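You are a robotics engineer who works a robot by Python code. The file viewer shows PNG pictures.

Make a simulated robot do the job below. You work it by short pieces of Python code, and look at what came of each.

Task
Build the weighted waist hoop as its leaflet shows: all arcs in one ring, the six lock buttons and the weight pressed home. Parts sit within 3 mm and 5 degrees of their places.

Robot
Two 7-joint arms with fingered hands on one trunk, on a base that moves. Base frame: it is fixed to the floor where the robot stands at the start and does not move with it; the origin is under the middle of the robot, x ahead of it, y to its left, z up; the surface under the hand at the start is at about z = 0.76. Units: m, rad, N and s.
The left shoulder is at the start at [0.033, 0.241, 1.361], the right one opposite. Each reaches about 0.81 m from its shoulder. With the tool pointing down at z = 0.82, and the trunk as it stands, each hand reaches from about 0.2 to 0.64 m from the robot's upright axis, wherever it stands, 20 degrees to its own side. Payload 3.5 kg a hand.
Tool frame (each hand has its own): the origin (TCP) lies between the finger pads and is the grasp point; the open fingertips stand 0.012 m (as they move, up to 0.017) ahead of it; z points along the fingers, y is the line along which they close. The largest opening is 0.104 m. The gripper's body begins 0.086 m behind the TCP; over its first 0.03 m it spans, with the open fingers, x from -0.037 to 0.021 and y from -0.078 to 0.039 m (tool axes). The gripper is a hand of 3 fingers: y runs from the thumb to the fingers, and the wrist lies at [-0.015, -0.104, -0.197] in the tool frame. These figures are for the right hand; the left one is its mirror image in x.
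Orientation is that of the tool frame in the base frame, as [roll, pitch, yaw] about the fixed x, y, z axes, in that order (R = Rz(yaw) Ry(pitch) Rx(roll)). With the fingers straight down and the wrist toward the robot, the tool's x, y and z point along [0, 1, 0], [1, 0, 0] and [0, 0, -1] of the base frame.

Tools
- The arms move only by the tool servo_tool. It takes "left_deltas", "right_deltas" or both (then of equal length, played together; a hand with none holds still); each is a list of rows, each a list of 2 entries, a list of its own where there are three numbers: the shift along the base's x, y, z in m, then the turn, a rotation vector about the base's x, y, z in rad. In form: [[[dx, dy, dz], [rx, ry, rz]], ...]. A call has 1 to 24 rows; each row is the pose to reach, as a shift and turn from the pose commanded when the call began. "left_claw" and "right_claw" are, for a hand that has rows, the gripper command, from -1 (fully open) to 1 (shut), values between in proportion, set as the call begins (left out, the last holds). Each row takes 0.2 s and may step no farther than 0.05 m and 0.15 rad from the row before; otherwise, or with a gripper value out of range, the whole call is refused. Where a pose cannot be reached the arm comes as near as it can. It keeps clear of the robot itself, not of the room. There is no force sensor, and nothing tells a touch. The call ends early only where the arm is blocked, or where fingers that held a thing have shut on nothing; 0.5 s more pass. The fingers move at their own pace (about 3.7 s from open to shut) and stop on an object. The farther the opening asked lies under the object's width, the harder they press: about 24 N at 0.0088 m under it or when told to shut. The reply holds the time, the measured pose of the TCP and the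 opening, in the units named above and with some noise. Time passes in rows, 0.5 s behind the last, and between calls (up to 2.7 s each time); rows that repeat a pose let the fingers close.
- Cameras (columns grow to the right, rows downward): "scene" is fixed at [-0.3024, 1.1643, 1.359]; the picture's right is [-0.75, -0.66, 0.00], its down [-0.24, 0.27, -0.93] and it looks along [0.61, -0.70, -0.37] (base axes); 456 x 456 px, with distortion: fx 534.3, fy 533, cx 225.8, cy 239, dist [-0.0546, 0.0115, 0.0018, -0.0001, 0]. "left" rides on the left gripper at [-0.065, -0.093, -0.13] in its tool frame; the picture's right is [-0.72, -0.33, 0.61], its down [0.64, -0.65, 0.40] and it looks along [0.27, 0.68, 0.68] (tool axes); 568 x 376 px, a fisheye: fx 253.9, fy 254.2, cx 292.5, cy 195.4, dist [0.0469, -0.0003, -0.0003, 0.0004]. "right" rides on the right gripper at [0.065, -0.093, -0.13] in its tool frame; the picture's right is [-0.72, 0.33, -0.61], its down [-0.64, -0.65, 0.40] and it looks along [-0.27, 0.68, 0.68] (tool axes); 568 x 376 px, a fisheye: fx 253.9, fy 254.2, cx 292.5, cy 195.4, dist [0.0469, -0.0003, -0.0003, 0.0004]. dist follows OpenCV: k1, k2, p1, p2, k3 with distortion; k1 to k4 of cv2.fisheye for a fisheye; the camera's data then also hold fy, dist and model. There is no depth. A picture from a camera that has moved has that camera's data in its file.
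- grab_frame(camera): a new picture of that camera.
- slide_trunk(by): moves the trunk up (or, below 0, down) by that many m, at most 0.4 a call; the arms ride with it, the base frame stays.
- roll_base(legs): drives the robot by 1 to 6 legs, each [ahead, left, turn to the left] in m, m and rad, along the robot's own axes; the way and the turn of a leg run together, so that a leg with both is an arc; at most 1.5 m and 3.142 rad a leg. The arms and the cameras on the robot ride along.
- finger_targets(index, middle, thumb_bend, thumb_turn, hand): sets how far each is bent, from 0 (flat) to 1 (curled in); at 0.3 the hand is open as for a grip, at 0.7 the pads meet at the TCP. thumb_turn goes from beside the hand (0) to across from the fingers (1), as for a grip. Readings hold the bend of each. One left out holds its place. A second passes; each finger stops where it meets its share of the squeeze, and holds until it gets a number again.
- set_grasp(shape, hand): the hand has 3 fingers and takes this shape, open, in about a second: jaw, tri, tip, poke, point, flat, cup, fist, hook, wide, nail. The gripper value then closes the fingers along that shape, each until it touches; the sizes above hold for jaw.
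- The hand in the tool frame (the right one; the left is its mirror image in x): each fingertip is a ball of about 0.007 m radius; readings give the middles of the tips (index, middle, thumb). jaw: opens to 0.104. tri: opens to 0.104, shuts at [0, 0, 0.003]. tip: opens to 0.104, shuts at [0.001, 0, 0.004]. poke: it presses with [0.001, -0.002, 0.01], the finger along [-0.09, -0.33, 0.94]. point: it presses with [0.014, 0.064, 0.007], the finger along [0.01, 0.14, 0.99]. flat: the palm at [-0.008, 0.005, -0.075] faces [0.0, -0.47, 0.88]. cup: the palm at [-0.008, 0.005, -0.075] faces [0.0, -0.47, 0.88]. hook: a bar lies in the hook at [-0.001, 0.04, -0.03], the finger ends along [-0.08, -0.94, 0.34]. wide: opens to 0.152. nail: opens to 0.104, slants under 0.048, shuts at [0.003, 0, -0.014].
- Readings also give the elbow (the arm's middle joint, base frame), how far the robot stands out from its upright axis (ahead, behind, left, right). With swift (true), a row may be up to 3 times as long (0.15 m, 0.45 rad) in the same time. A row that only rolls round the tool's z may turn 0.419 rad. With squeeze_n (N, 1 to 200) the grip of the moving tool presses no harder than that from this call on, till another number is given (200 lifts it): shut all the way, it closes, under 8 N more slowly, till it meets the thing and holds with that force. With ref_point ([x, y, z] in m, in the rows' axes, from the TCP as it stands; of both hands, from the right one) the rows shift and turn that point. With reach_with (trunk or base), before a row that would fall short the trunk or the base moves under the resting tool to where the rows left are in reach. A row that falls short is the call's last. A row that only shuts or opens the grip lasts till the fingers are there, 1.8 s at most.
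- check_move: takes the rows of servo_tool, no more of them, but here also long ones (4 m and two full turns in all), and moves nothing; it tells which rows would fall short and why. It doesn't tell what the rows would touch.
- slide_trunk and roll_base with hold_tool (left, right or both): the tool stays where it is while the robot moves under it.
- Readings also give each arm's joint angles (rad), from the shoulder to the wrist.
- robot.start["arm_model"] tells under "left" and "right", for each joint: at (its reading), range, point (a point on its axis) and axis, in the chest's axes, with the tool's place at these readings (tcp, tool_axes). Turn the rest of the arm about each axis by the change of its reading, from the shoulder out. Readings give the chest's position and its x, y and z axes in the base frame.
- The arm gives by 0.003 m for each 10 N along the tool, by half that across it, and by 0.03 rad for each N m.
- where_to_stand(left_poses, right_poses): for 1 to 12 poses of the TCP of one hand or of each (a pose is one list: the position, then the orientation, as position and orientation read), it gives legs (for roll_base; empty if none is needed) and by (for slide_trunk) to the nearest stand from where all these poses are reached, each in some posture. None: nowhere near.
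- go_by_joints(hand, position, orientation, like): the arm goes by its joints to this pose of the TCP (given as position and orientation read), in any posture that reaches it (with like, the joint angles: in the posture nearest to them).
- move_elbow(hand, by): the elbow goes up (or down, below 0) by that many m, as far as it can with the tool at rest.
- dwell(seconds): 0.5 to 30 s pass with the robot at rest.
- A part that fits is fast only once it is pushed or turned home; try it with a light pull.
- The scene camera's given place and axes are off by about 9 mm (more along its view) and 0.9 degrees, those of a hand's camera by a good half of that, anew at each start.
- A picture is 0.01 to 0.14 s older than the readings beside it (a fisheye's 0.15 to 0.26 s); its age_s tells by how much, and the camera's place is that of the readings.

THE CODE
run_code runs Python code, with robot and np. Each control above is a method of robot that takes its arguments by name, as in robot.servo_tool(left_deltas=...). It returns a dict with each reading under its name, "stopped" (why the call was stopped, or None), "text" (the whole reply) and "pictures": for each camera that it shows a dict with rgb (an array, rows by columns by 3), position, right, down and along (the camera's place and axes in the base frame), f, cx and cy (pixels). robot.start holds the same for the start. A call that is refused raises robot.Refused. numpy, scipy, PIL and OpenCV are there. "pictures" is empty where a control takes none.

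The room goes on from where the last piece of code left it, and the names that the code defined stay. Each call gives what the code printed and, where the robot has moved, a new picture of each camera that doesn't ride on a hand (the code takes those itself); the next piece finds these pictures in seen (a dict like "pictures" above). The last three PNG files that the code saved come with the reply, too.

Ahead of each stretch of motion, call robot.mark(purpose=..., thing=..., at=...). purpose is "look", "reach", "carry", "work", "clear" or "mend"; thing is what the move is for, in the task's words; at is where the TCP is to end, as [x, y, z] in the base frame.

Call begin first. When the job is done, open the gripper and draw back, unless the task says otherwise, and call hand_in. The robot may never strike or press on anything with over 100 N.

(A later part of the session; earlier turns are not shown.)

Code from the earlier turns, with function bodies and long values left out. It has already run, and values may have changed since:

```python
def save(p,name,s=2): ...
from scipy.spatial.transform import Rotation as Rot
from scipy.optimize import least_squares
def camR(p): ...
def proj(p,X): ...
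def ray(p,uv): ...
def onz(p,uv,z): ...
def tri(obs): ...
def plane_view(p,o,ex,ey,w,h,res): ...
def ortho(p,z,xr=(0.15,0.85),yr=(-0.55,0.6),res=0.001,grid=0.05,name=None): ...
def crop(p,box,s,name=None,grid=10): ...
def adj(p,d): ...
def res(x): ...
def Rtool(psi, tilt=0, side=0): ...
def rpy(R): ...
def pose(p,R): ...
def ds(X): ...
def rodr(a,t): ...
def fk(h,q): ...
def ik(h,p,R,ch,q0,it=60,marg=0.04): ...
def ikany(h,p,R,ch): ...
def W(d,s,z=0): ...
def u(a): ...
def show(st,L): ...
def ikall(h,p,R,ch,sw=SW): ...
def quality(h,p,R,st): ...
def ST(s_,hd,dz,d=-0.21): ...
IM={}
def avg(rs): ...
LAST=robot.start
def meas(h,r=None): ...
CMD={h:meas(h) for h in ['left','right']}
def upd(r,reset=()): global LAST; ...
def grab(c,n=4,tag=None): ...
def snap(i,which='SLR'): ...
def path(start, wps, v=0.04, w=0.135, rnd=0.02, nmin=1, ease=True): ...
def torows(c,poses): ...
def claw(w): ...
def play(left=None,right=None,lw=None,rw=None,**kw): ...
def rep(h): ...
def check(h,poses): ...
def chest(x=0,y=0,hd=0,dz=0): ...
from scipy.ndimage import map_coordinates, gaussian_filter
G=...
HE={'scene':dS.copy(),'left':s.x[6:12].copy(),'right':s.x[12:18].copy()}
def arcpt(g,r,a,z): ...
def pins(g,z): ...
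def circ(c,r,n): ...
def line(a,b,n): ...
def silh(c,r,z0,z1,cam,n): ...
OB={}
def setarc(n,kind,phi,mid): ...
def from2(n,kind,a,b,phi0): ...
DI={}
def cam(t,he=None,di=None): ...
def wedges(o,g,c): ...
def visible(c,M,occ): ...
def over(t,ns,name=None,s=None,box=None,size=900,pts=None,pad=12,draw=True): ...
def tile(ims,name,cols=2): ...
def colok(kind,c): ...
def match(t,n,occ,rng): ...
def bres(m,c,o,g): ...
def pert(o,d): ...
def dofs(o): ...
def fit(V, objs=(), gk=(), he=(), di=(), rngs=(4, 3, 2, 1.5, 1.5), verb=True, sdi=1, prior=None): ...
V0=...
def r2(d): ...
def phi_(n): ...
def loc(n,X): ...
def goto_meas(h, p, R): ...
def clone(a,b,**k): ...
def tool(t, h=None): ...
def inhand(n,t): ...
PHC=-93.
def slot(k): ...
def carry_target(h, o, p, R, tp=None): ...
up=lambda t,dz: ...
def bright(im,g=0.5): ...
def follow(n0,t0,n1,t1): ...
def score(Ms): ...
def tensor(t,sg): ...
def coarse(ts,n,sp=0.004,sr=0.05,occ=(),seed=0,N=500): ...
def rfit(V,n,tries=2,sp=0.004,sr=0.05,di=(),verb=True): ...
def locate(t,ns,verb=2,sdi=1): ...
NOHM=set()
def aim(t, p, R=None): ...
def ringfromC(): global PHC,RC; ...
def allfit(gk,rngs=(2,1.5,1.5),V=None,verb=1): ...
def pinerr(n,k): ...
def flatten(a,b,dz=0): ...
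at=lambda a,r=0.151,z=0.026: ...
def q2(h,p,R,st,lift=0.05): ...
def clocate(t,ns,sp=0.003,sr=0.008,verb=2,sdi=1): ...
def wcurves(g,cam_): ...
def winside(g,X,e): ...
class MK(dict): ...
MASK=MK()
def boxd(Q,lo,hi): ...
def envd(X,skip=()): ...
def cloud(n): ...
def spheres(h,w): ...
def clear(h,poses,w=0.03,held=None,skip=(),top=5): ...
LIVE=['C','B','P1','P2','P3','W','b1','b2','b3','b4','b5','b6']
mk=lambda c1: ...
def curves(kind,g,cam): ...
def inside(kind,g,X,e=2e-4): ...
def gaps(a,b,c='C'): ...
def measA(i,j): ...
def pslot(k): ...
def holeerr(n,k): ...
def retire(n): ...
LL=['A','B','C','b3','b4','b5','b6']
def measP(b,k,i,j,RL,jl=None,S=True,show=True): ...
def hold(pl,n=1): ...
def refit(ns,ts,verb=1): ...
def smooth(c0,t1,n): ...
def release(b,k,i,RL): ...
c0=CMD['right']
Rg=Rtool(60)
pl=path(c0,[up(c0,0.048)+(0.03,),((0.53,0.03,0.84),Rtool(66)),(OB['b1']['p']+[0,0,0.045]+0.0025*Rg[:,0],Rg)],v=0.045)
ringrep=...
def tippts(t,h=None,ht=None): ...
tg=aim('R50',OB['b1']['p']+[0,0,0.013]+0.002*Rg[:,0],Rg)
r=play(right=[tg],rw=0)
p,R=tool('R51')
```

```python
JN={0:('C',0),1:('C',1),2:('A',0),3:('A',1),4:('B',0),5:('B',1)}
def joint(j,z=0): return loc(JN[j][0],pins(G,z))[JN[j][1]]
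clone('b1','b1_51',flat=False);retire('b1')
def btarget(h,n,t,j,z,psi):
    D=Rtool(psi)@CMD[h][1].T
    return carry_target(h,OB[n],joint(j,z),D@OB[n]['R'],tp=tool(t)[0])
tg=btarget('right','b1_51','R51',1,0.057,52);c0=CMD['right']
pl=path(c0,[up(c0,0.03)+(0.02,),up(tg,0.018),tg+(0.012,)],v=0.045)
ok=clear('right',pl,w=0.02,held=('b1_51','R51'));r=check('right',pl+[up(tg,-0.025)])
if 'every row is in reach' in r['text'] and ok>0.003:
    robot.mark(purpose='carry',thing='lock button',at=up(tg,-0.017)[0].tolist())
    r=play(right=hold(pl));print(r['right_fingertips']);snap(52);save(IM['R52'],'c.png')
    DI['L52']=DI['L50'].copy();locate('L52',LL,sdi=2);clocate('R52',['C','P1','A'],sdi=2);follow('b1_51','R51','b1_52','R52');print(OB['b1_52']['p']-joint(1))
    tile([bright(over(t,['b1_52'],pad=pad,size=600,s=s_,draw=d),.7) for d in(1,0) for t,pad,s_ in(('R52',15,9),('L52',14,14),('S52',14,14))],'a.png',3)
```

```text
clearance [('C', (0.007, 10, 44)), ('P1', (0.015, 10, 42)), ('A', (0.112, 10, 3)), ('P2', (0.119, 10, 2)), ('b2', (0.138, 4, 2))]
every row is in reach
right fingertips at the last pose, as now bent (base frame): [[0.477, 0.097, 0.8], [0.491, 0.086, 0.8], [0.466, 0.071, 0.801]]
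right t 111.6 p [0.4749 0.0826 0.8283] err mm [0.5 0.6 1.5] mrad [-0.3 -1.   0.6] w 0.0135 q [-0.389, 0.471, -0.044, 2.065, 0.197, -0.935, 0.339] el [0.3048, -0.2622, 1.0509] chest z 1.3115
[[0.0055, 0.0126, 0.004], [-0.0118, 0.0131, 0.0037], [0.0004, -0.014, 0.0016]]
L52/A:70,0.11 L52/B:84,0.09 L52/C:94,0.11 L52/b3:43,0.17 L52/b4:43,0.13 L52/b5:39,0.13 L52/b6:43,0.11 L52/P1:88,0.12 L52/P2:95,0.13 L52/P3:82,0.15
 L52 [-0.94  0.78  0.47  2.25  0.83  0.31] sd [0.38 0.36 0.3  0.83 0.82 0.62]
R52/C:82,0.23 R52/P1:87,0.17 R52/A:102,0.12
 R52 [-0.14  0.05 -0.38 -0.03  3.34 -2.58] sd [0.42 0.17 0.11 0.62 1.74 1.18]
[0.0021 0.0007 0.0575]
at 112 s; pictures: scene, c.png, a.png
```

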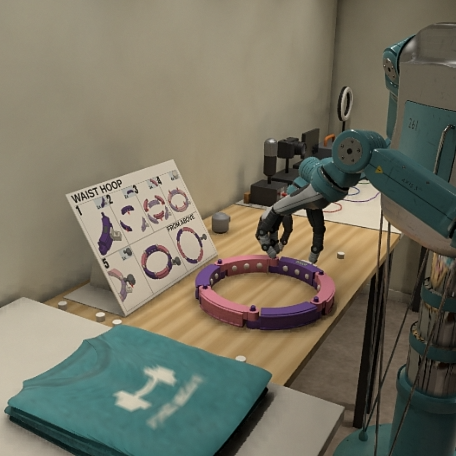

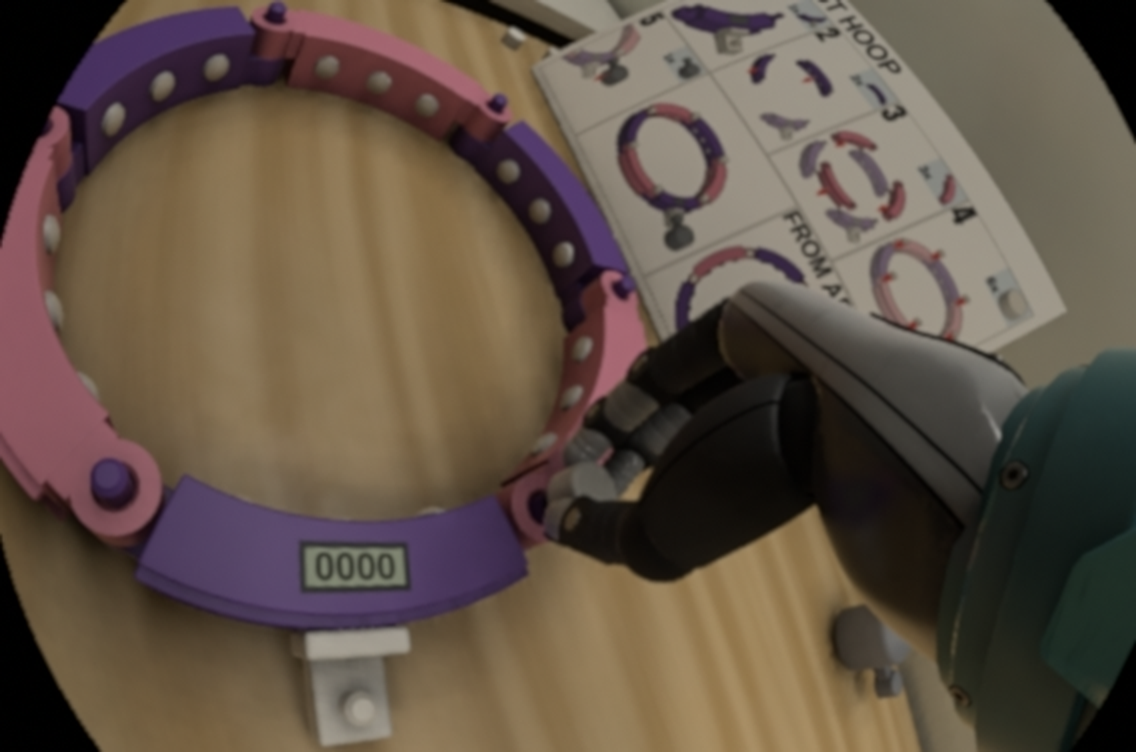

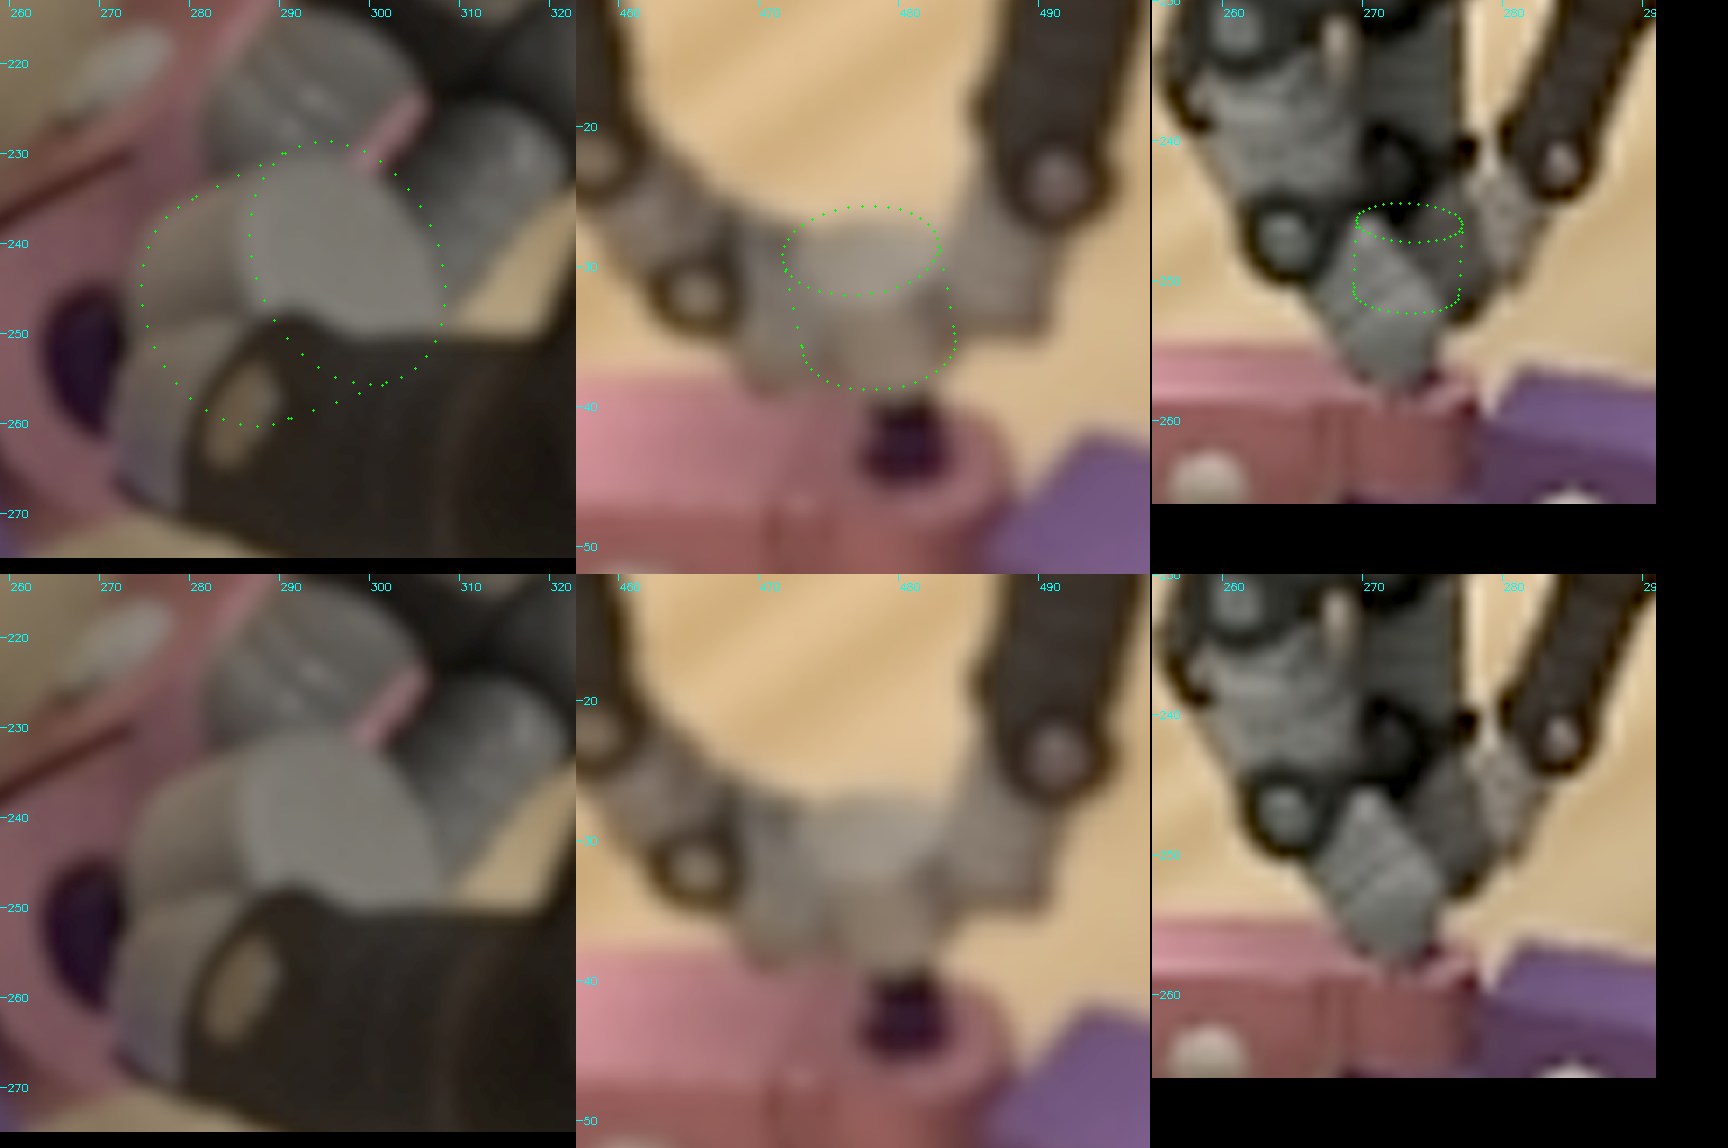

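```python
MT={}
for h in('left','right'):
    ps=[];Rs=[]
    for t,p in IM.items():
        if p['name']==h:
            mp,mR=meas(h,p['st']);ps.append(mR.T@(p['position']-mp));Rs.append(mR.T@camR(p).T)
    MT[h]=(np.median(ps,0),Rot.from_matrix(Rs).mean().as_matrix());print(h,MT[h][0],np.std(ps,0),np.std((Rot.from_matrix(Rs)*Rot.from_matrix(MT[h][1]).inv()).as_rotvec(),0))
def tool(t):
    h=IM[t]['name'];c=cam(t);d=HE[h];Rn=camR(c).T@Rot.from_rotvec(d[3:]).as_matrix().T;pn=c['position']-Rn@d[:3]
    R=Rn@MT[h][1].T;return pn-R@MT[h][0],R
print([np.round(inhand('P1_%d'%i,'R%d'%i)[0]*1e3,1) for i in(22,23,25,26,27)])
RING=['A','B','C','P1','P2','P3']
THR=[(268,258),(274,249),(290,247),(298,249),(320,249),(320,290),(270,275)]
def bfit(n,i,h,other=True,prior=(.0015,.0015,.0015,.04,.04,.04),j=None,show=True):
    a=h[0].upper();o='L' if a=='R' else 'R';t=a+str(i)
    V={t:[n]}
    if other:V[o+str(i)]=[n]
    Ms=fit(V,[n],rngs=(2.5,2,1.5),prior=prior);print('in hand',np.round(inhand(n,t)[0]*1e3,1),'axis',np.round(OB[n]['R'][:,2],3))
    if j is not None: print('base-pin mm',np.round((OB[n]['p']-joint(j))*1e3,2))
    if show: tile([bright(over(m['t'],[n],pad=14,s=10 if m['t']==t else 15,pts=m['uv'] if d else None,draw=d),.7) for d in(1,0) for m in Ms],'a.png',2)
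NOHM.add('R52');MASK['R52']=[THR,[(320,150),(568,130),(568,376),(320,300)]]
locate('R52',RING,sdi=2);follow('b1_51','R51','b1_52','R52');print(np.round(inhand('b1_52','R52')[0]*1e3,1),OB['b1_52']['p']-joint(1))
clone('b1_52','tmp');bfit('tmp',52,'right',other=False,j=1)
bfit('b1_52',52,'right',j=1)
```

```text
left [-0.065  -0.0946 -0.1305] [0.0009 0.0006 0.0005] [0.0007 0.0014 0.0011]
right [ 0.0644 -0.0933 -0.1301] [0.0009 0.001  0.0009] [0.0017 0.0012 0.0016]
[array([-4.7, -1.7, 23.3]), array([-4.5, -1.7, 23.3]), array([-4.4, -1.6, 23.5]), array([-4.5, -1.6, 23.4]), array([-4.3, -2. , 22.9])]
R52/A:99,0.16 R52/B:110,0.18 R52/C:80,0.29 R52/P1:97,0.18 R52/P2:77,0.41 R52/P3:144,0.14
 R52 [ 0.48 -0.07 -0.33 -0.15  0.75 -2.2 ] sd [0.13 0.11 0.08 0.41 0.5  0.4 ]
[-2.6  0.7 13.2] [0.0006 0.0004 0.0572]
R52/tmp:26,0.23
tmp [0.4761 0.0822 0.8148] [ 0.86  1.63 -7.88] sd [ 0.9   0.45  0.97 28.72 17.07]
in hand [-3.   0.6 13.2] axis [ 0.026 -0.019  0.999]
base-pin mm [ 0.83  0.14 57.22]
R52/b1_52:25,0.20 L52/b1_52:46,0.21
b1_52 [0.4766 0.0824 0.8141] [ 0.39  1.53 -7.89] sd [ 0.44  0.29  0.43 27.35 16.53]
in hand [-3.3  1.1 13.9] axis [ 0.026 -0.01   1.   ]
base-pin mm [ 1.39  0.34 56.54]
at 112 s; pictures: a.png
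```

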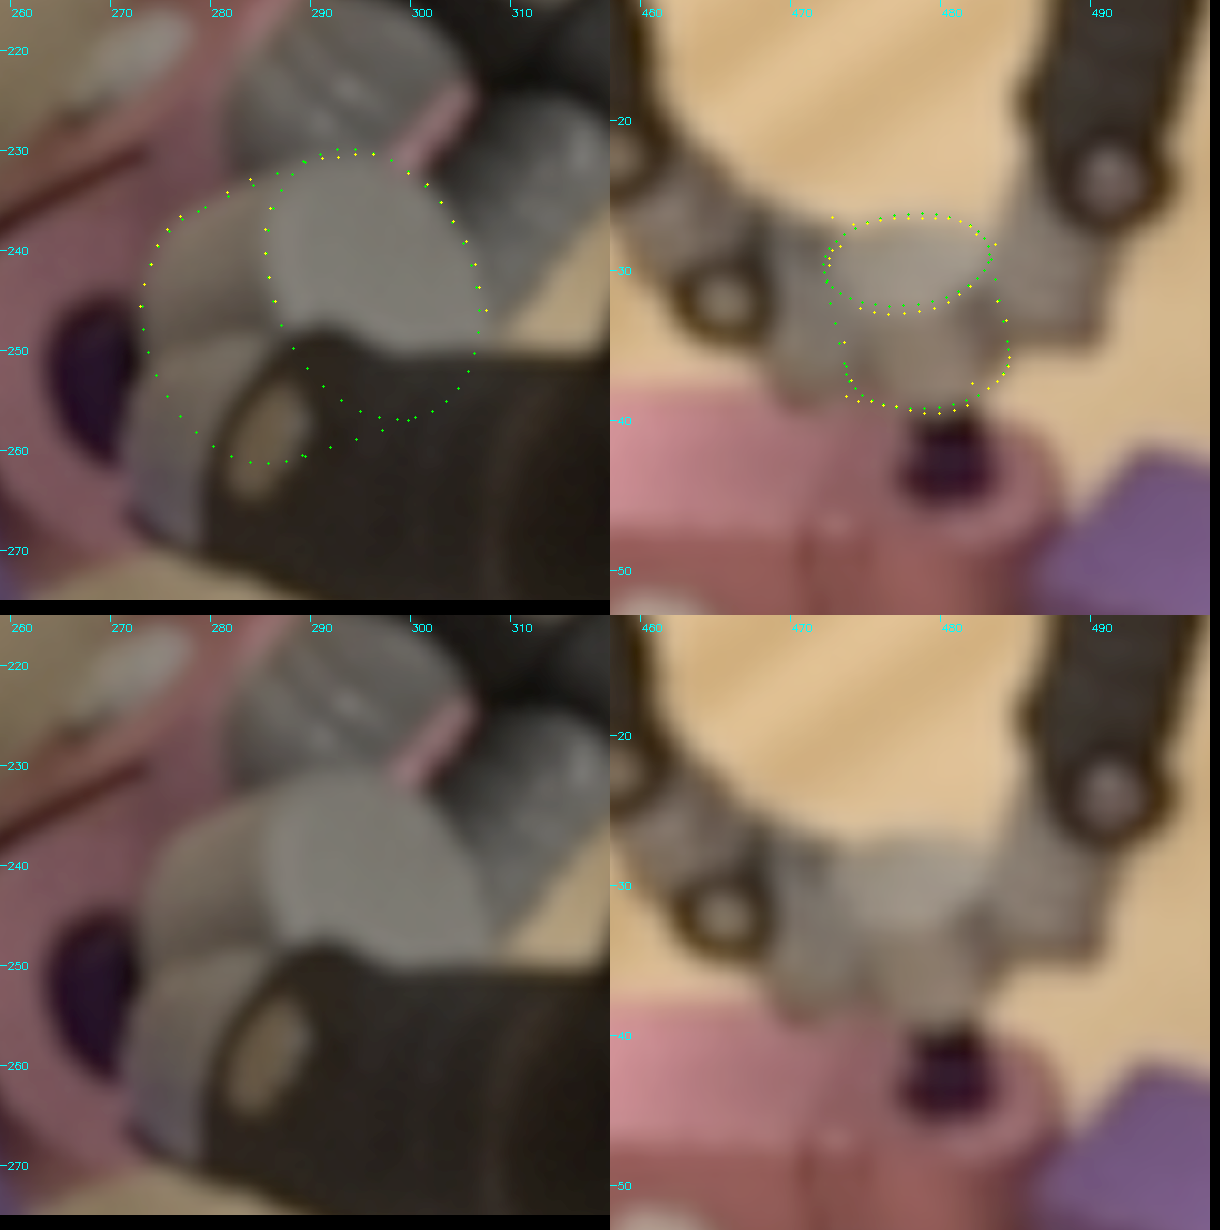

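```python
def measB(b,h,i,j0,j,other=True,show=True):
    a=h[0].upper();o='L' if a=='R' else 'R';t=a+str(i);n='%s_%d'%(b,i)
    NOHM.add(t);M=[THR,[(320,150),(568,130),(568,376),(320,300)]]
    MASK[t]=M if a=='R' else [[(585-x,y-DYL) for x,y in m] for m in M]
    if other:
        if o+str(j0) in DI: DI[o+str(i)]=DI[o+str(j0)].copy()
        locate(o+str(i),RING,verb=0,sdi=2)
    clocate(t,RING,verb=0,sdi=2);follow('%s_%d'%(b,j0),a+str(j0),n,t);print('if unmoved',np.round((OB[n]['p']-joint(j))*1e3,2))
    bfit(n,i,h,other,j=j,show=show)
DYL=2
c0=CMD['right'];t1=(c0[0]+[-0.0012,-0.0003,-0.003],c0[1])
r=play(right=hold(path(c0,[t1+(0.004,),up(t1,-0.009)+(0.004,)])));print(r['right_fingertips']);snap(53,'LR');measB('b1','right',53,52,1)
```

```text
right t 112.9 p [0.4732 0.0828 0.8158] err mm [-0.   1.1  1. ] mrad [-0.3 -1.   0.6] w 0.0132 q [-0.386, 0.457, -0.056, 2.025, 0.183, -0.899, 0.333] el [0.2999, -0.2571, 1.0526] chest z 1.3115
[[0.0057, 0.0122, 0.0034], [-0.0118, 0.0131, 0.0037], [-0.0014, -0.0152, 0.002]]
if unmoved [-0.21  0.31 45.28]
R53/b1_53:25,0.26 L53/b1_53:45,0.33
b1_53 [0.4749 0.0818 0.8032] [ 0.99  1.53 -7.87] sd [ 0.48  0.3   0.47 29.47 17.82]
in hand [-3.6  0.6 13.6] axis [ 0.024 -0.021  0.999]
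base-pin mm [-0.3  -0.23 45.59]
at 113 s; pictures: scene, a.png
```

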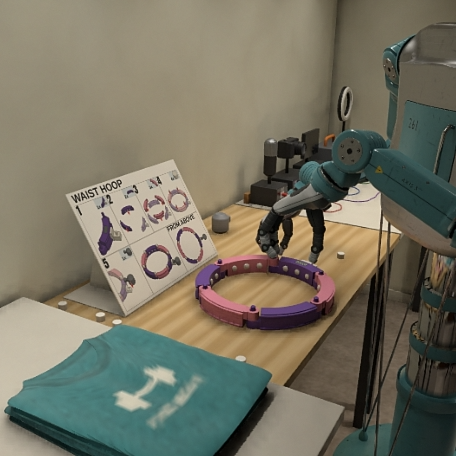

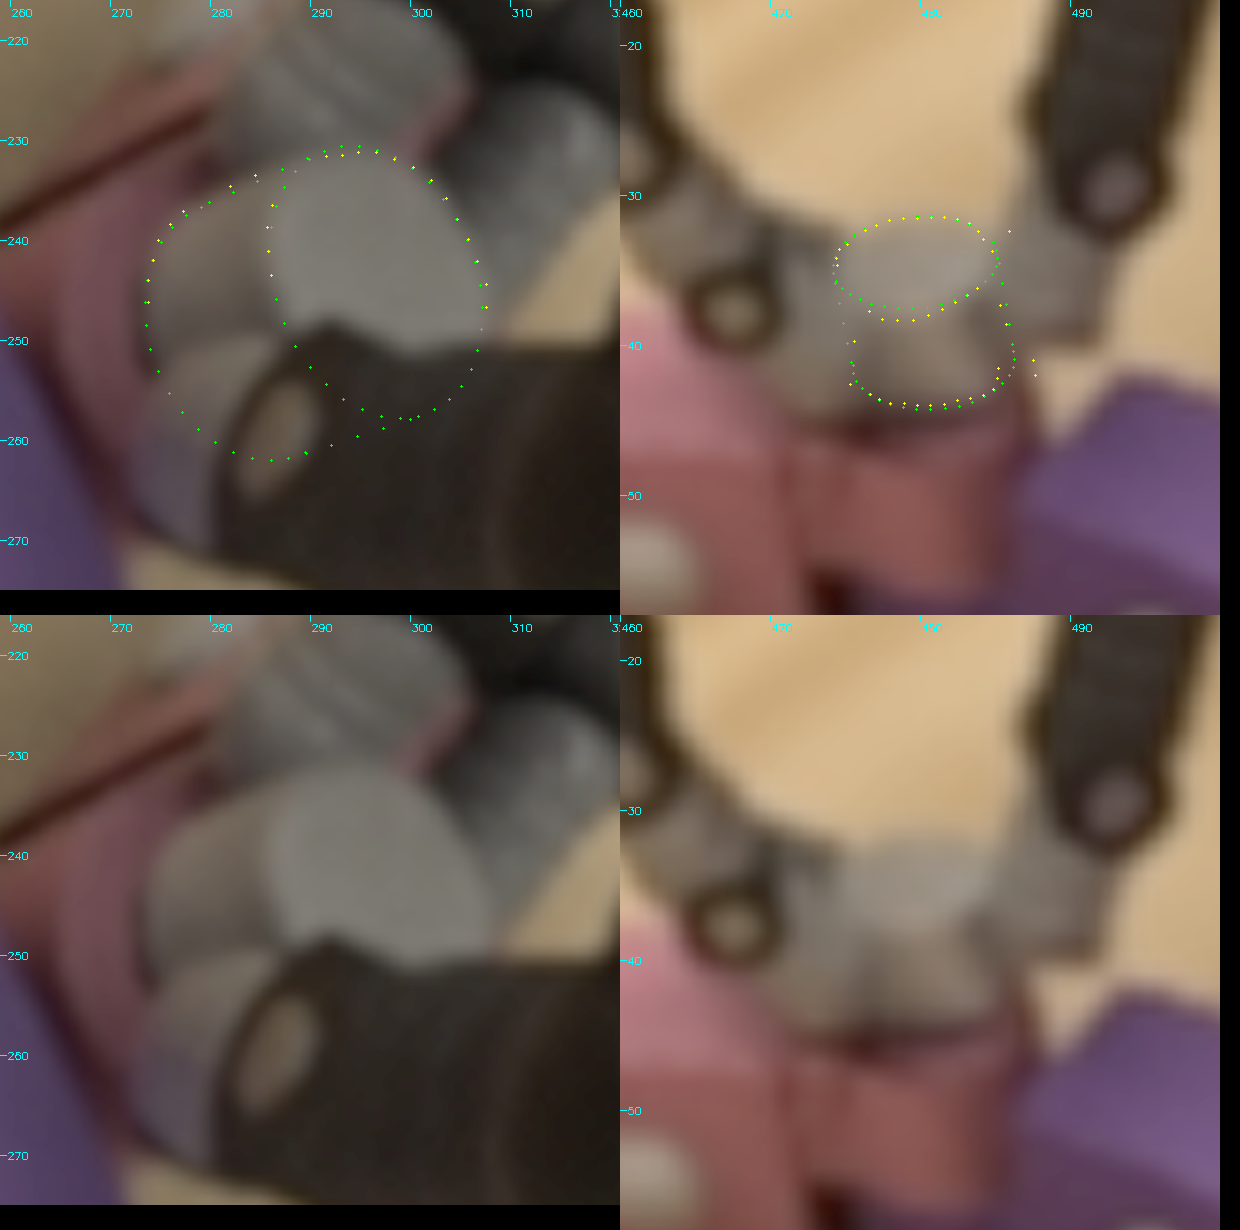

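```python
c0=CMD['right'];robot.mark(purpose='work',thing='lock button',at=up(c0,-0.006)[0].tolist())
r=play(right=hold([up(c0,-z) for z in(0.0035,0.007,0.010)]));print(r['right_fingertips']);snap(54,'LR');measB('b1','right',54,53,1)
```

```text
right t 113.8 p [0.473  0.0846 0.811 ] err mm [-0.2  2.9  6.2] mrad [ 2.8 -2.2  2.6] w 0.0133 q [-0.38, 0.452, -0.061, 2.004, 0.178, -0.88, 0.33] el [0.3028, -0.26, 1.0569] chest z 1.3134
[[0.0057, 0.0122, 0.0034], [-0.0118, 0.0131, 0.0037], [-0.0014, -0.0152, 0.002]]
if unmoved [ 0.06  0.17 40.3 ]
R54/b1_54:23,0.16 L54/b1_54:43,0.25
b1_54 [0.4753 0.0823 0.7986] [ 2.09  0.75 -7.89] sd [ 0.49  0.29  0.45 27.19 19.39]
in hand [-3.5  0.7 12.9] axis [ 0.008 -0.038  0.999]
base-pin mm [ 0.05  0.23 40.96]
at 114 s; pictures: scene, a.png
```

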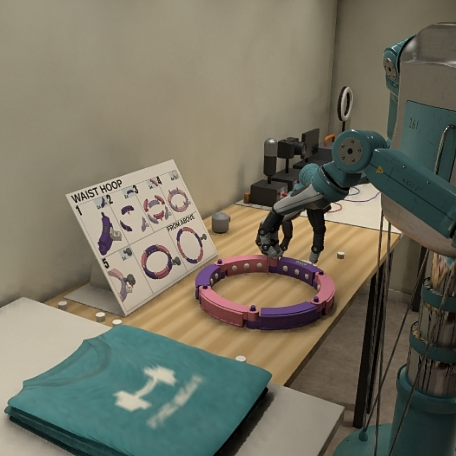

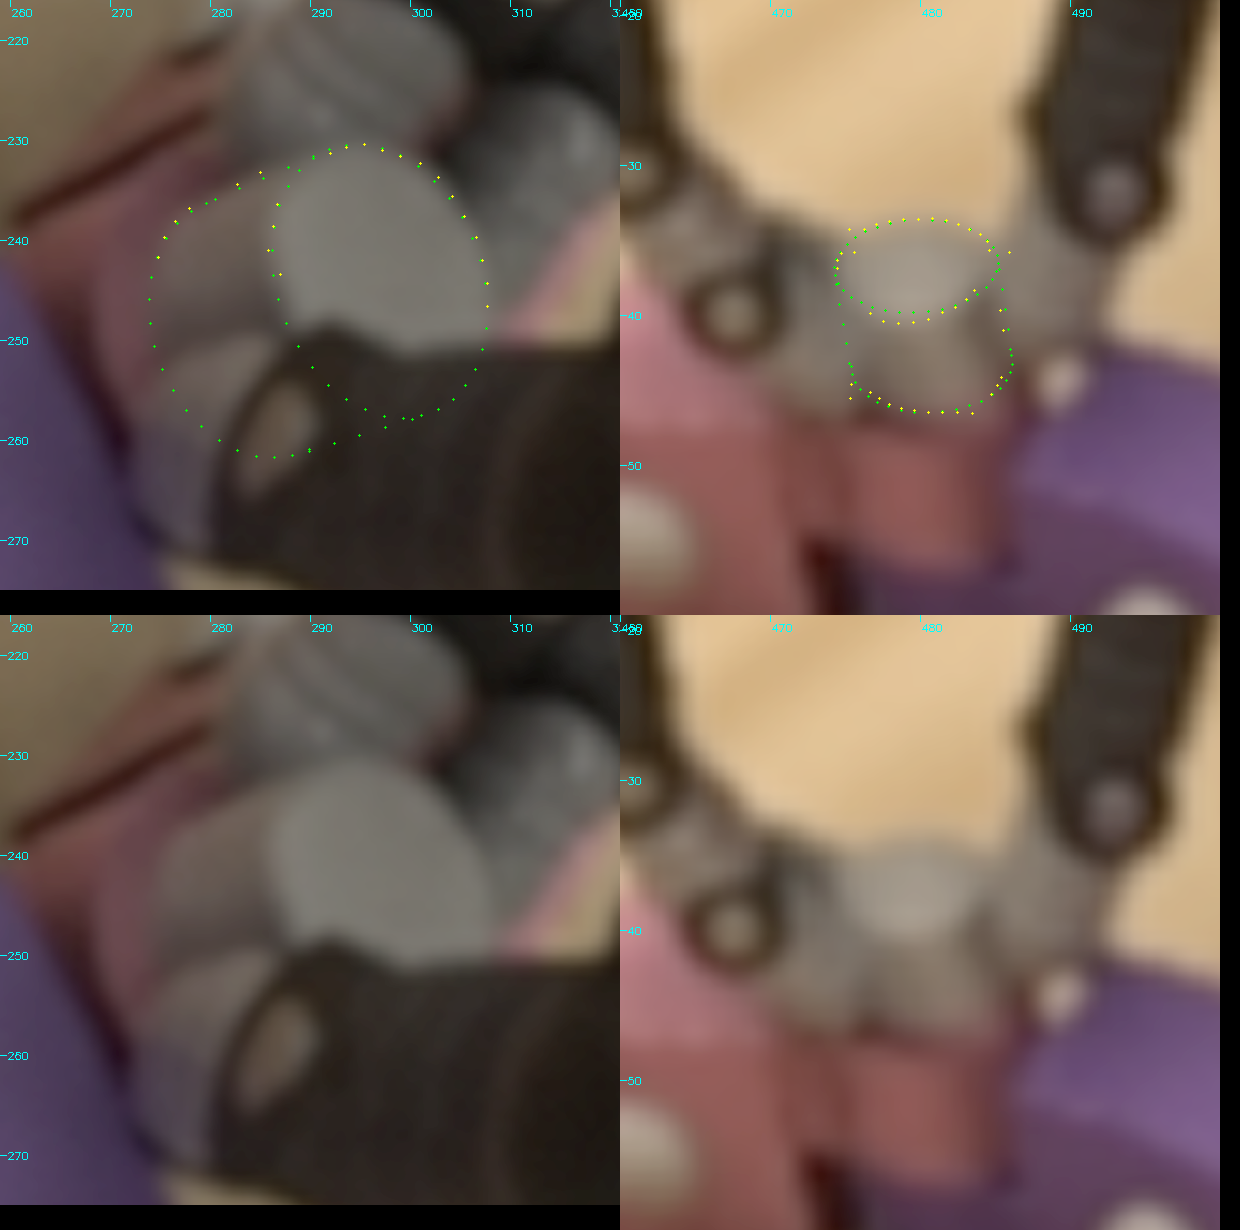

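```python
c1=CMD['right']
r=play(right=hold([up(c1,-0.004)]));print(r['right_fingertips']);snap(55,'LR');measB('b1','right',55,54,1,show=False)
r=play(right=hold([up(c1,z) for z in(0.001,0.005,0.0075)]));print(r['right_fingertips']);snap(56,'SLR')
tile([bright(crop(IM['L%d'%i],[455,15,550,85],7),.7) for i in(55,56)]+[bright(crop(IM['R%d'%i],[235,215,330,285],7),.7) for i in(55,56)],'a.png')
```

```text
right t 114.4 p [0.4731 0.0848 0.8109] err mm [-0.1  3.1 10.1] mrad [ 2.8 -2.2  2.6] w 0.0133 q [-0.379, 0.452, -0.061, 2.002, 0.18, -0.88, 0.33] el [0.3028, -0.26, 1.0569] chest z 1.3134
[[0.0046, 0.0122, 0.0026], [-0.0118, 0.0131, 0.0037], [-0.0014, -0.0152, 0.002]]
if unmoved [-0.17  0.73 40.62]
R55/b1_55:26,0.17 L55/b1_55:45,0.25
b1_55 [0.4753 0.0827 0.7977] [ 2.23 -0.19 -7.91] sd [ 0.5   0.29  0.46 27.49 18.24]
in hand [-3.8  0.8 13.4] axis [-0.009 -0.038  0.999]
base-pin mm [ 0.1   0.62 40.13]
right t 115.3 p [0.4737 0.0819 0.8121] err mm [ 0.5  0.2 -0.2] mrad [ 1.4 -2.4 -0.4] w 0.0133 q [-0.384, 0.457, -0.058, 2.012, 0.183, -0.89, 0.332] el [0.3035, -0.2577, 1.052] chest z 1.3114
[[0.0053, 0.0131, 0.0029], [-0.0118, 0.0131, 0.0037], [-0.0014, -0.0152, 0.002]]
at 115 s; pictures: scene, a.png
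```

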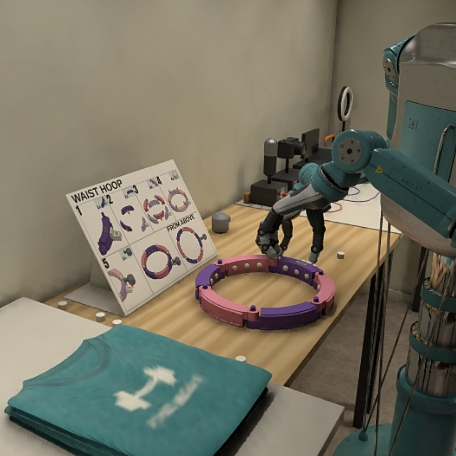

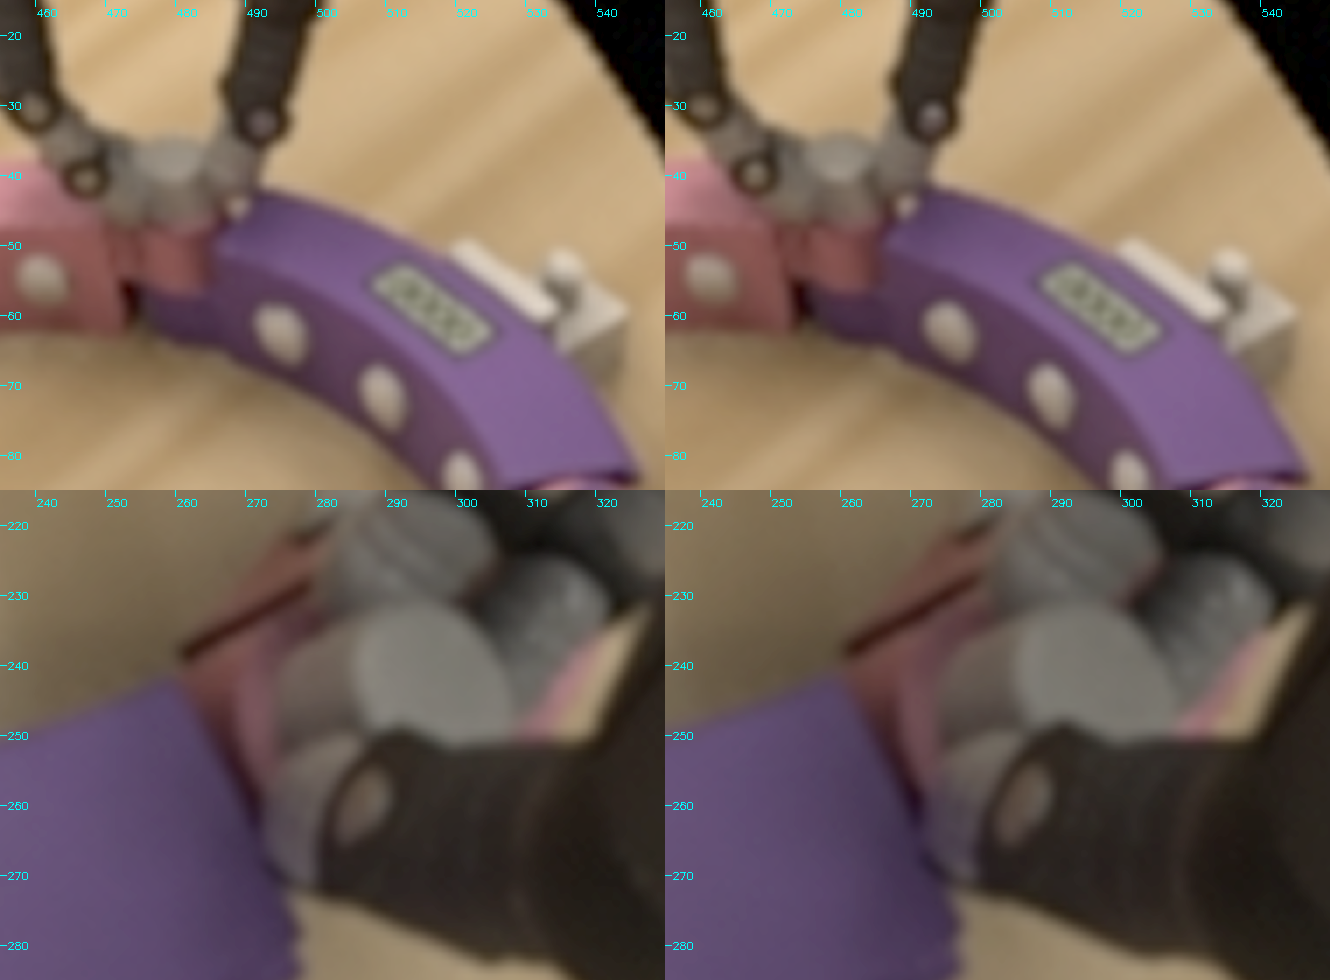

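```python
def shift(t0,t1,box):
    x0,y0,x1,y1=[int(v) for v in box];a=IM[t0]['f32'];b=IM[t1]['f32'];yy,xx=np.mgrid[y0:y1,x0:x1].astype(np.float32);A=a[y0:y1,x0:x1];A=A/A.mean((0,1))
    def r(d):
        B=np.stack([map_coordinates(b[max(0,y0-12):y1+12,max(0,x0-12):x1+12,k],[yy+d[1]-max(0,y0-12),xx+d[0]-max(0,x0-12)],order=3,mode='nearest') for k in range(3)],-1);return (B/B.mean((0,1))-A).ravel()
    return np.round(least_squares(r,[0.01,0.01],diff_step=None,loss='soft_l1',f_scale=0.05).x,2)
def pshift(t0,t1,X,r=5):
    u_,v_=proj(cam(t0),X);return shift(t0,t1,[u_-r,v_-r,u_+r+1,v_+r+1])
r=play(right=hold([up(c1,0.010)]));snap(57,'SLR')
for t in('L56','L57'):print('button',shift('L55',t,[472,31,490,42]),'C knob',shift('L55',t,[489,57,501,69]),'P knob',shift('L55',t,[455,49,467,60]),'B',shift('L55',t,[400,165,430,200]))
tile([bright(crop(IM['L%d'%i],[455,15,550,85],7),.7) for i in(55,57)]+[bright(crop(IM['R%d'%i],[235,215,330,285],7),.7) for i in(55,57)],'a.png')
```

```text
right t 115.8 p [0.4733 0.0828 0.8151] err mm [0.1 1.1 0.3] mrad [ 2.2 -3.  -0.4] w 0.0133 q [-0.386, 0.456, -0.056, 2.023, 0.182, -0.897, 0.333] el [0.3034, -0.2579, 1.0531] chest z 1.3116
button [ 0.62 -0.41] C knob [ 0.63 -0.33] P knob [ 0.45 -0.13] B [0.42 0.09]
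button [ 0.67 -1.12] C knob [ 0.36 -0.95] P knob [ 0.32 -0.68] B [0.54 0.33]
at 116 s; pictures: scene, a.png
```

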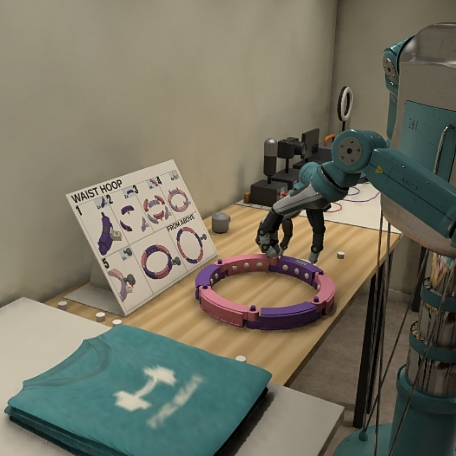

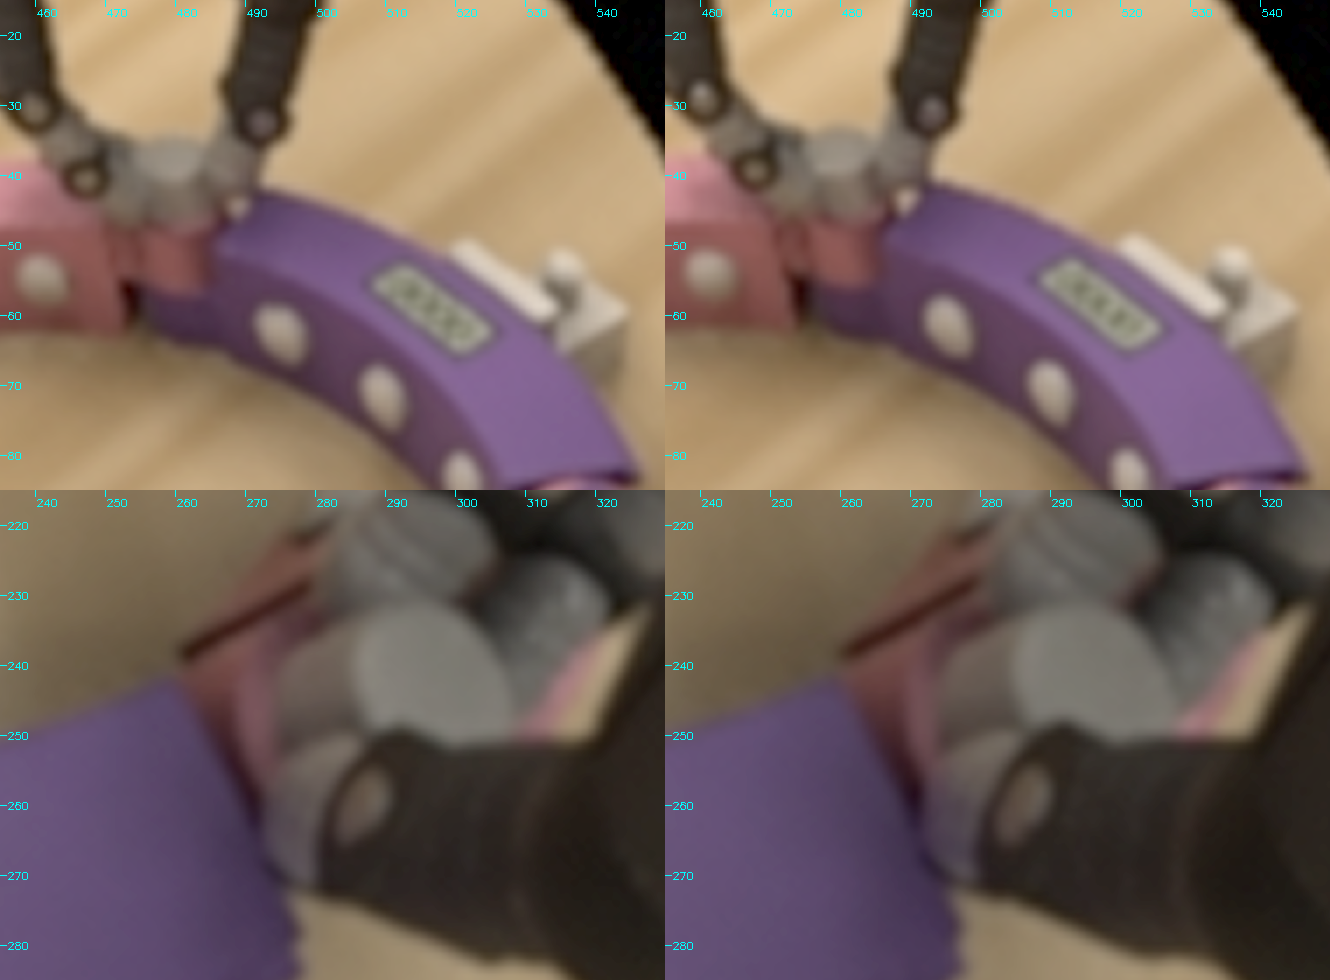

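```python
tn=up(c1,0.0062)
play(right=[tn])
robot.mark(purpose='clear',thing='lock button',at=up(tn,0.03)[0].tolist())
play(right=[tn],rw=0.038)
def seat(b,j): OB[b]=dict(kind='button',p=joint(j,0.0402),R=np.eye(3),flat=True,dz=0.0402);LIVE.append(b);RING.append(b)
seat('b1',1)
Rg=Rtool(62)
pl=path(tn,[up(tn,0.03)+(0.025,),(OB['b2']['p']+[0,0.02,0.075],Rg),(OB['b2']['p']+[0,0,0.04]+0.0025*Rg[:,0],Rg,0.03)],v=0.045)
ok=clear('right',pl,w=0.038);r=check('right',pl+[up(pl[-1],-0.028)])
if 'every row is in reach' in r['text']:
    robot.mark(purpose='reach',thing='lock button',at=(OB['b2']['p']+[0,0,0.013]).tolist())
    play(right=hold(pl));snap(58);save(IM['L58'],'a.png');save(IM['R58'],'b.png')
    V0['L58']=RING+['b3','b4','b5','b6'];DI['L58']=DI['L55'].copy();V0['S58']=RING[:6]
    NOHM.add('R58');MASK['R58']=[[(264,283),(268,270),(280,264),(320,260),(320,300),(290,302)],[(290,190),(360,140),(568,130),(568,376),(320,300),(320,240),(285,225)]];V0['R58']=RING+['b2'];clocate('R58',V0['R58'])
    refit(RING,['L58','S58','R58']);ringrep();p,R=tool('R58');print(R.T@(OB['b2']['p']-p))
```

```text
right t 116.3 p [0.4729 0.0832 0.8127] err mm [-0.3  1.5  1.7] mrad [ 2.2 -3.  -0.4] w 0.0133 q [-0.384, 0.454, -0.059, 2.011, 0.18, -0.887, 0.332] el [0.302, -0.2587, 1.0515] chest z 1.3116
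right t 117.7 p [0.4727 0.0833 0.8131] err mm [-0.5  1.6  2.1] mrad [ 1.4 -2.4 -0.4] w 0.0378 q [-0.382, 0.454, -0.059, 2.011, 0.182, -0.888, 0.332] el [0.302, -0.2587, 1.0515] chest z 1.3116
clearance [('P1', (0.009, 0, 0)), ('b1', (0.009, 0, 0)), ('C', (0.009, 0, 2)), ('b2', (0.019, 8, 2)), ('A', (0.102, 0, 3))]
every row is in reach
right fingertips at the last pose, as now bent (base frame): [[0.394, -0.098, 0.767], [0.408, -0.106, 0.767], [0.374, -0.148, 0.768]]
right t 120.1 p [ 0.3859 -0.1233  0.7978] err mm [-0.1  0.6  0.2] mrad [-1.5 -8.3  1.1] w 0.0384 q [-1.152, 0.529, 0.195, 2.058, 0.571, -0.232, -0.126] el [0.2352, -0.3903, 1.1926] chest z 1.3119
R58/A:89,0.12 R58/B:7,0.15 R58/C:99,0.14 R58/P1:72,0.19 R58/P2:64,0.14 R58/P3:64,0.15 R58/b1:50,0.26 R58/b2:42,0.11
 R58 [-0.12 -0.2  -0.19  0.48  3.33 -0.88] sd [0.22 0.23 0.27 0.74 0.82 0.55]
L58/b3:43,0.22 R58/b1:50,0.24
A [0.538  0.2849 0.7576] [ 0.    0.   28.61]
B [0.2773 0.2951 0.7576] [  0.     0.   148.65]
C [0.3995 0.0647 0.7576] [  0.     0.   -92.31]
P1 [0.533  0.1352 0.7576] [  0.     0.   -32.52]
P2 [0.2722 0.1442 0.7576] [   0.      0.   -151.81]
P3 [0.4104 0.3658 0.7576] [ 0.    0.   86.96]
b1 [0.4756 0.0817 0.7978] [0. 0. 0.]
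P1 [[-0.14, 0.71], [0.34, 0.41]] mid [0.1 0.5] -0.22
A [[0.19, -0.18], [-1.94, -1.32]] mid [-1.  -0.5] 0.92
P3 [[-1.5, -0.98], [-1.41, 0.96]] mid [-1.2 -0. ] -0.74
B [[-1.84, 0.22], [0.3, -1.11]] mid [-0.9 -0.7] 0.96
P2 [[-0.59, -1.2], [0.56, -0.59]] mid [ 0.1 -1.1] 0.49
[-0.0033 -0.0011  0.0416]
at 120 s; pictures: scene, a.png, b.png
```

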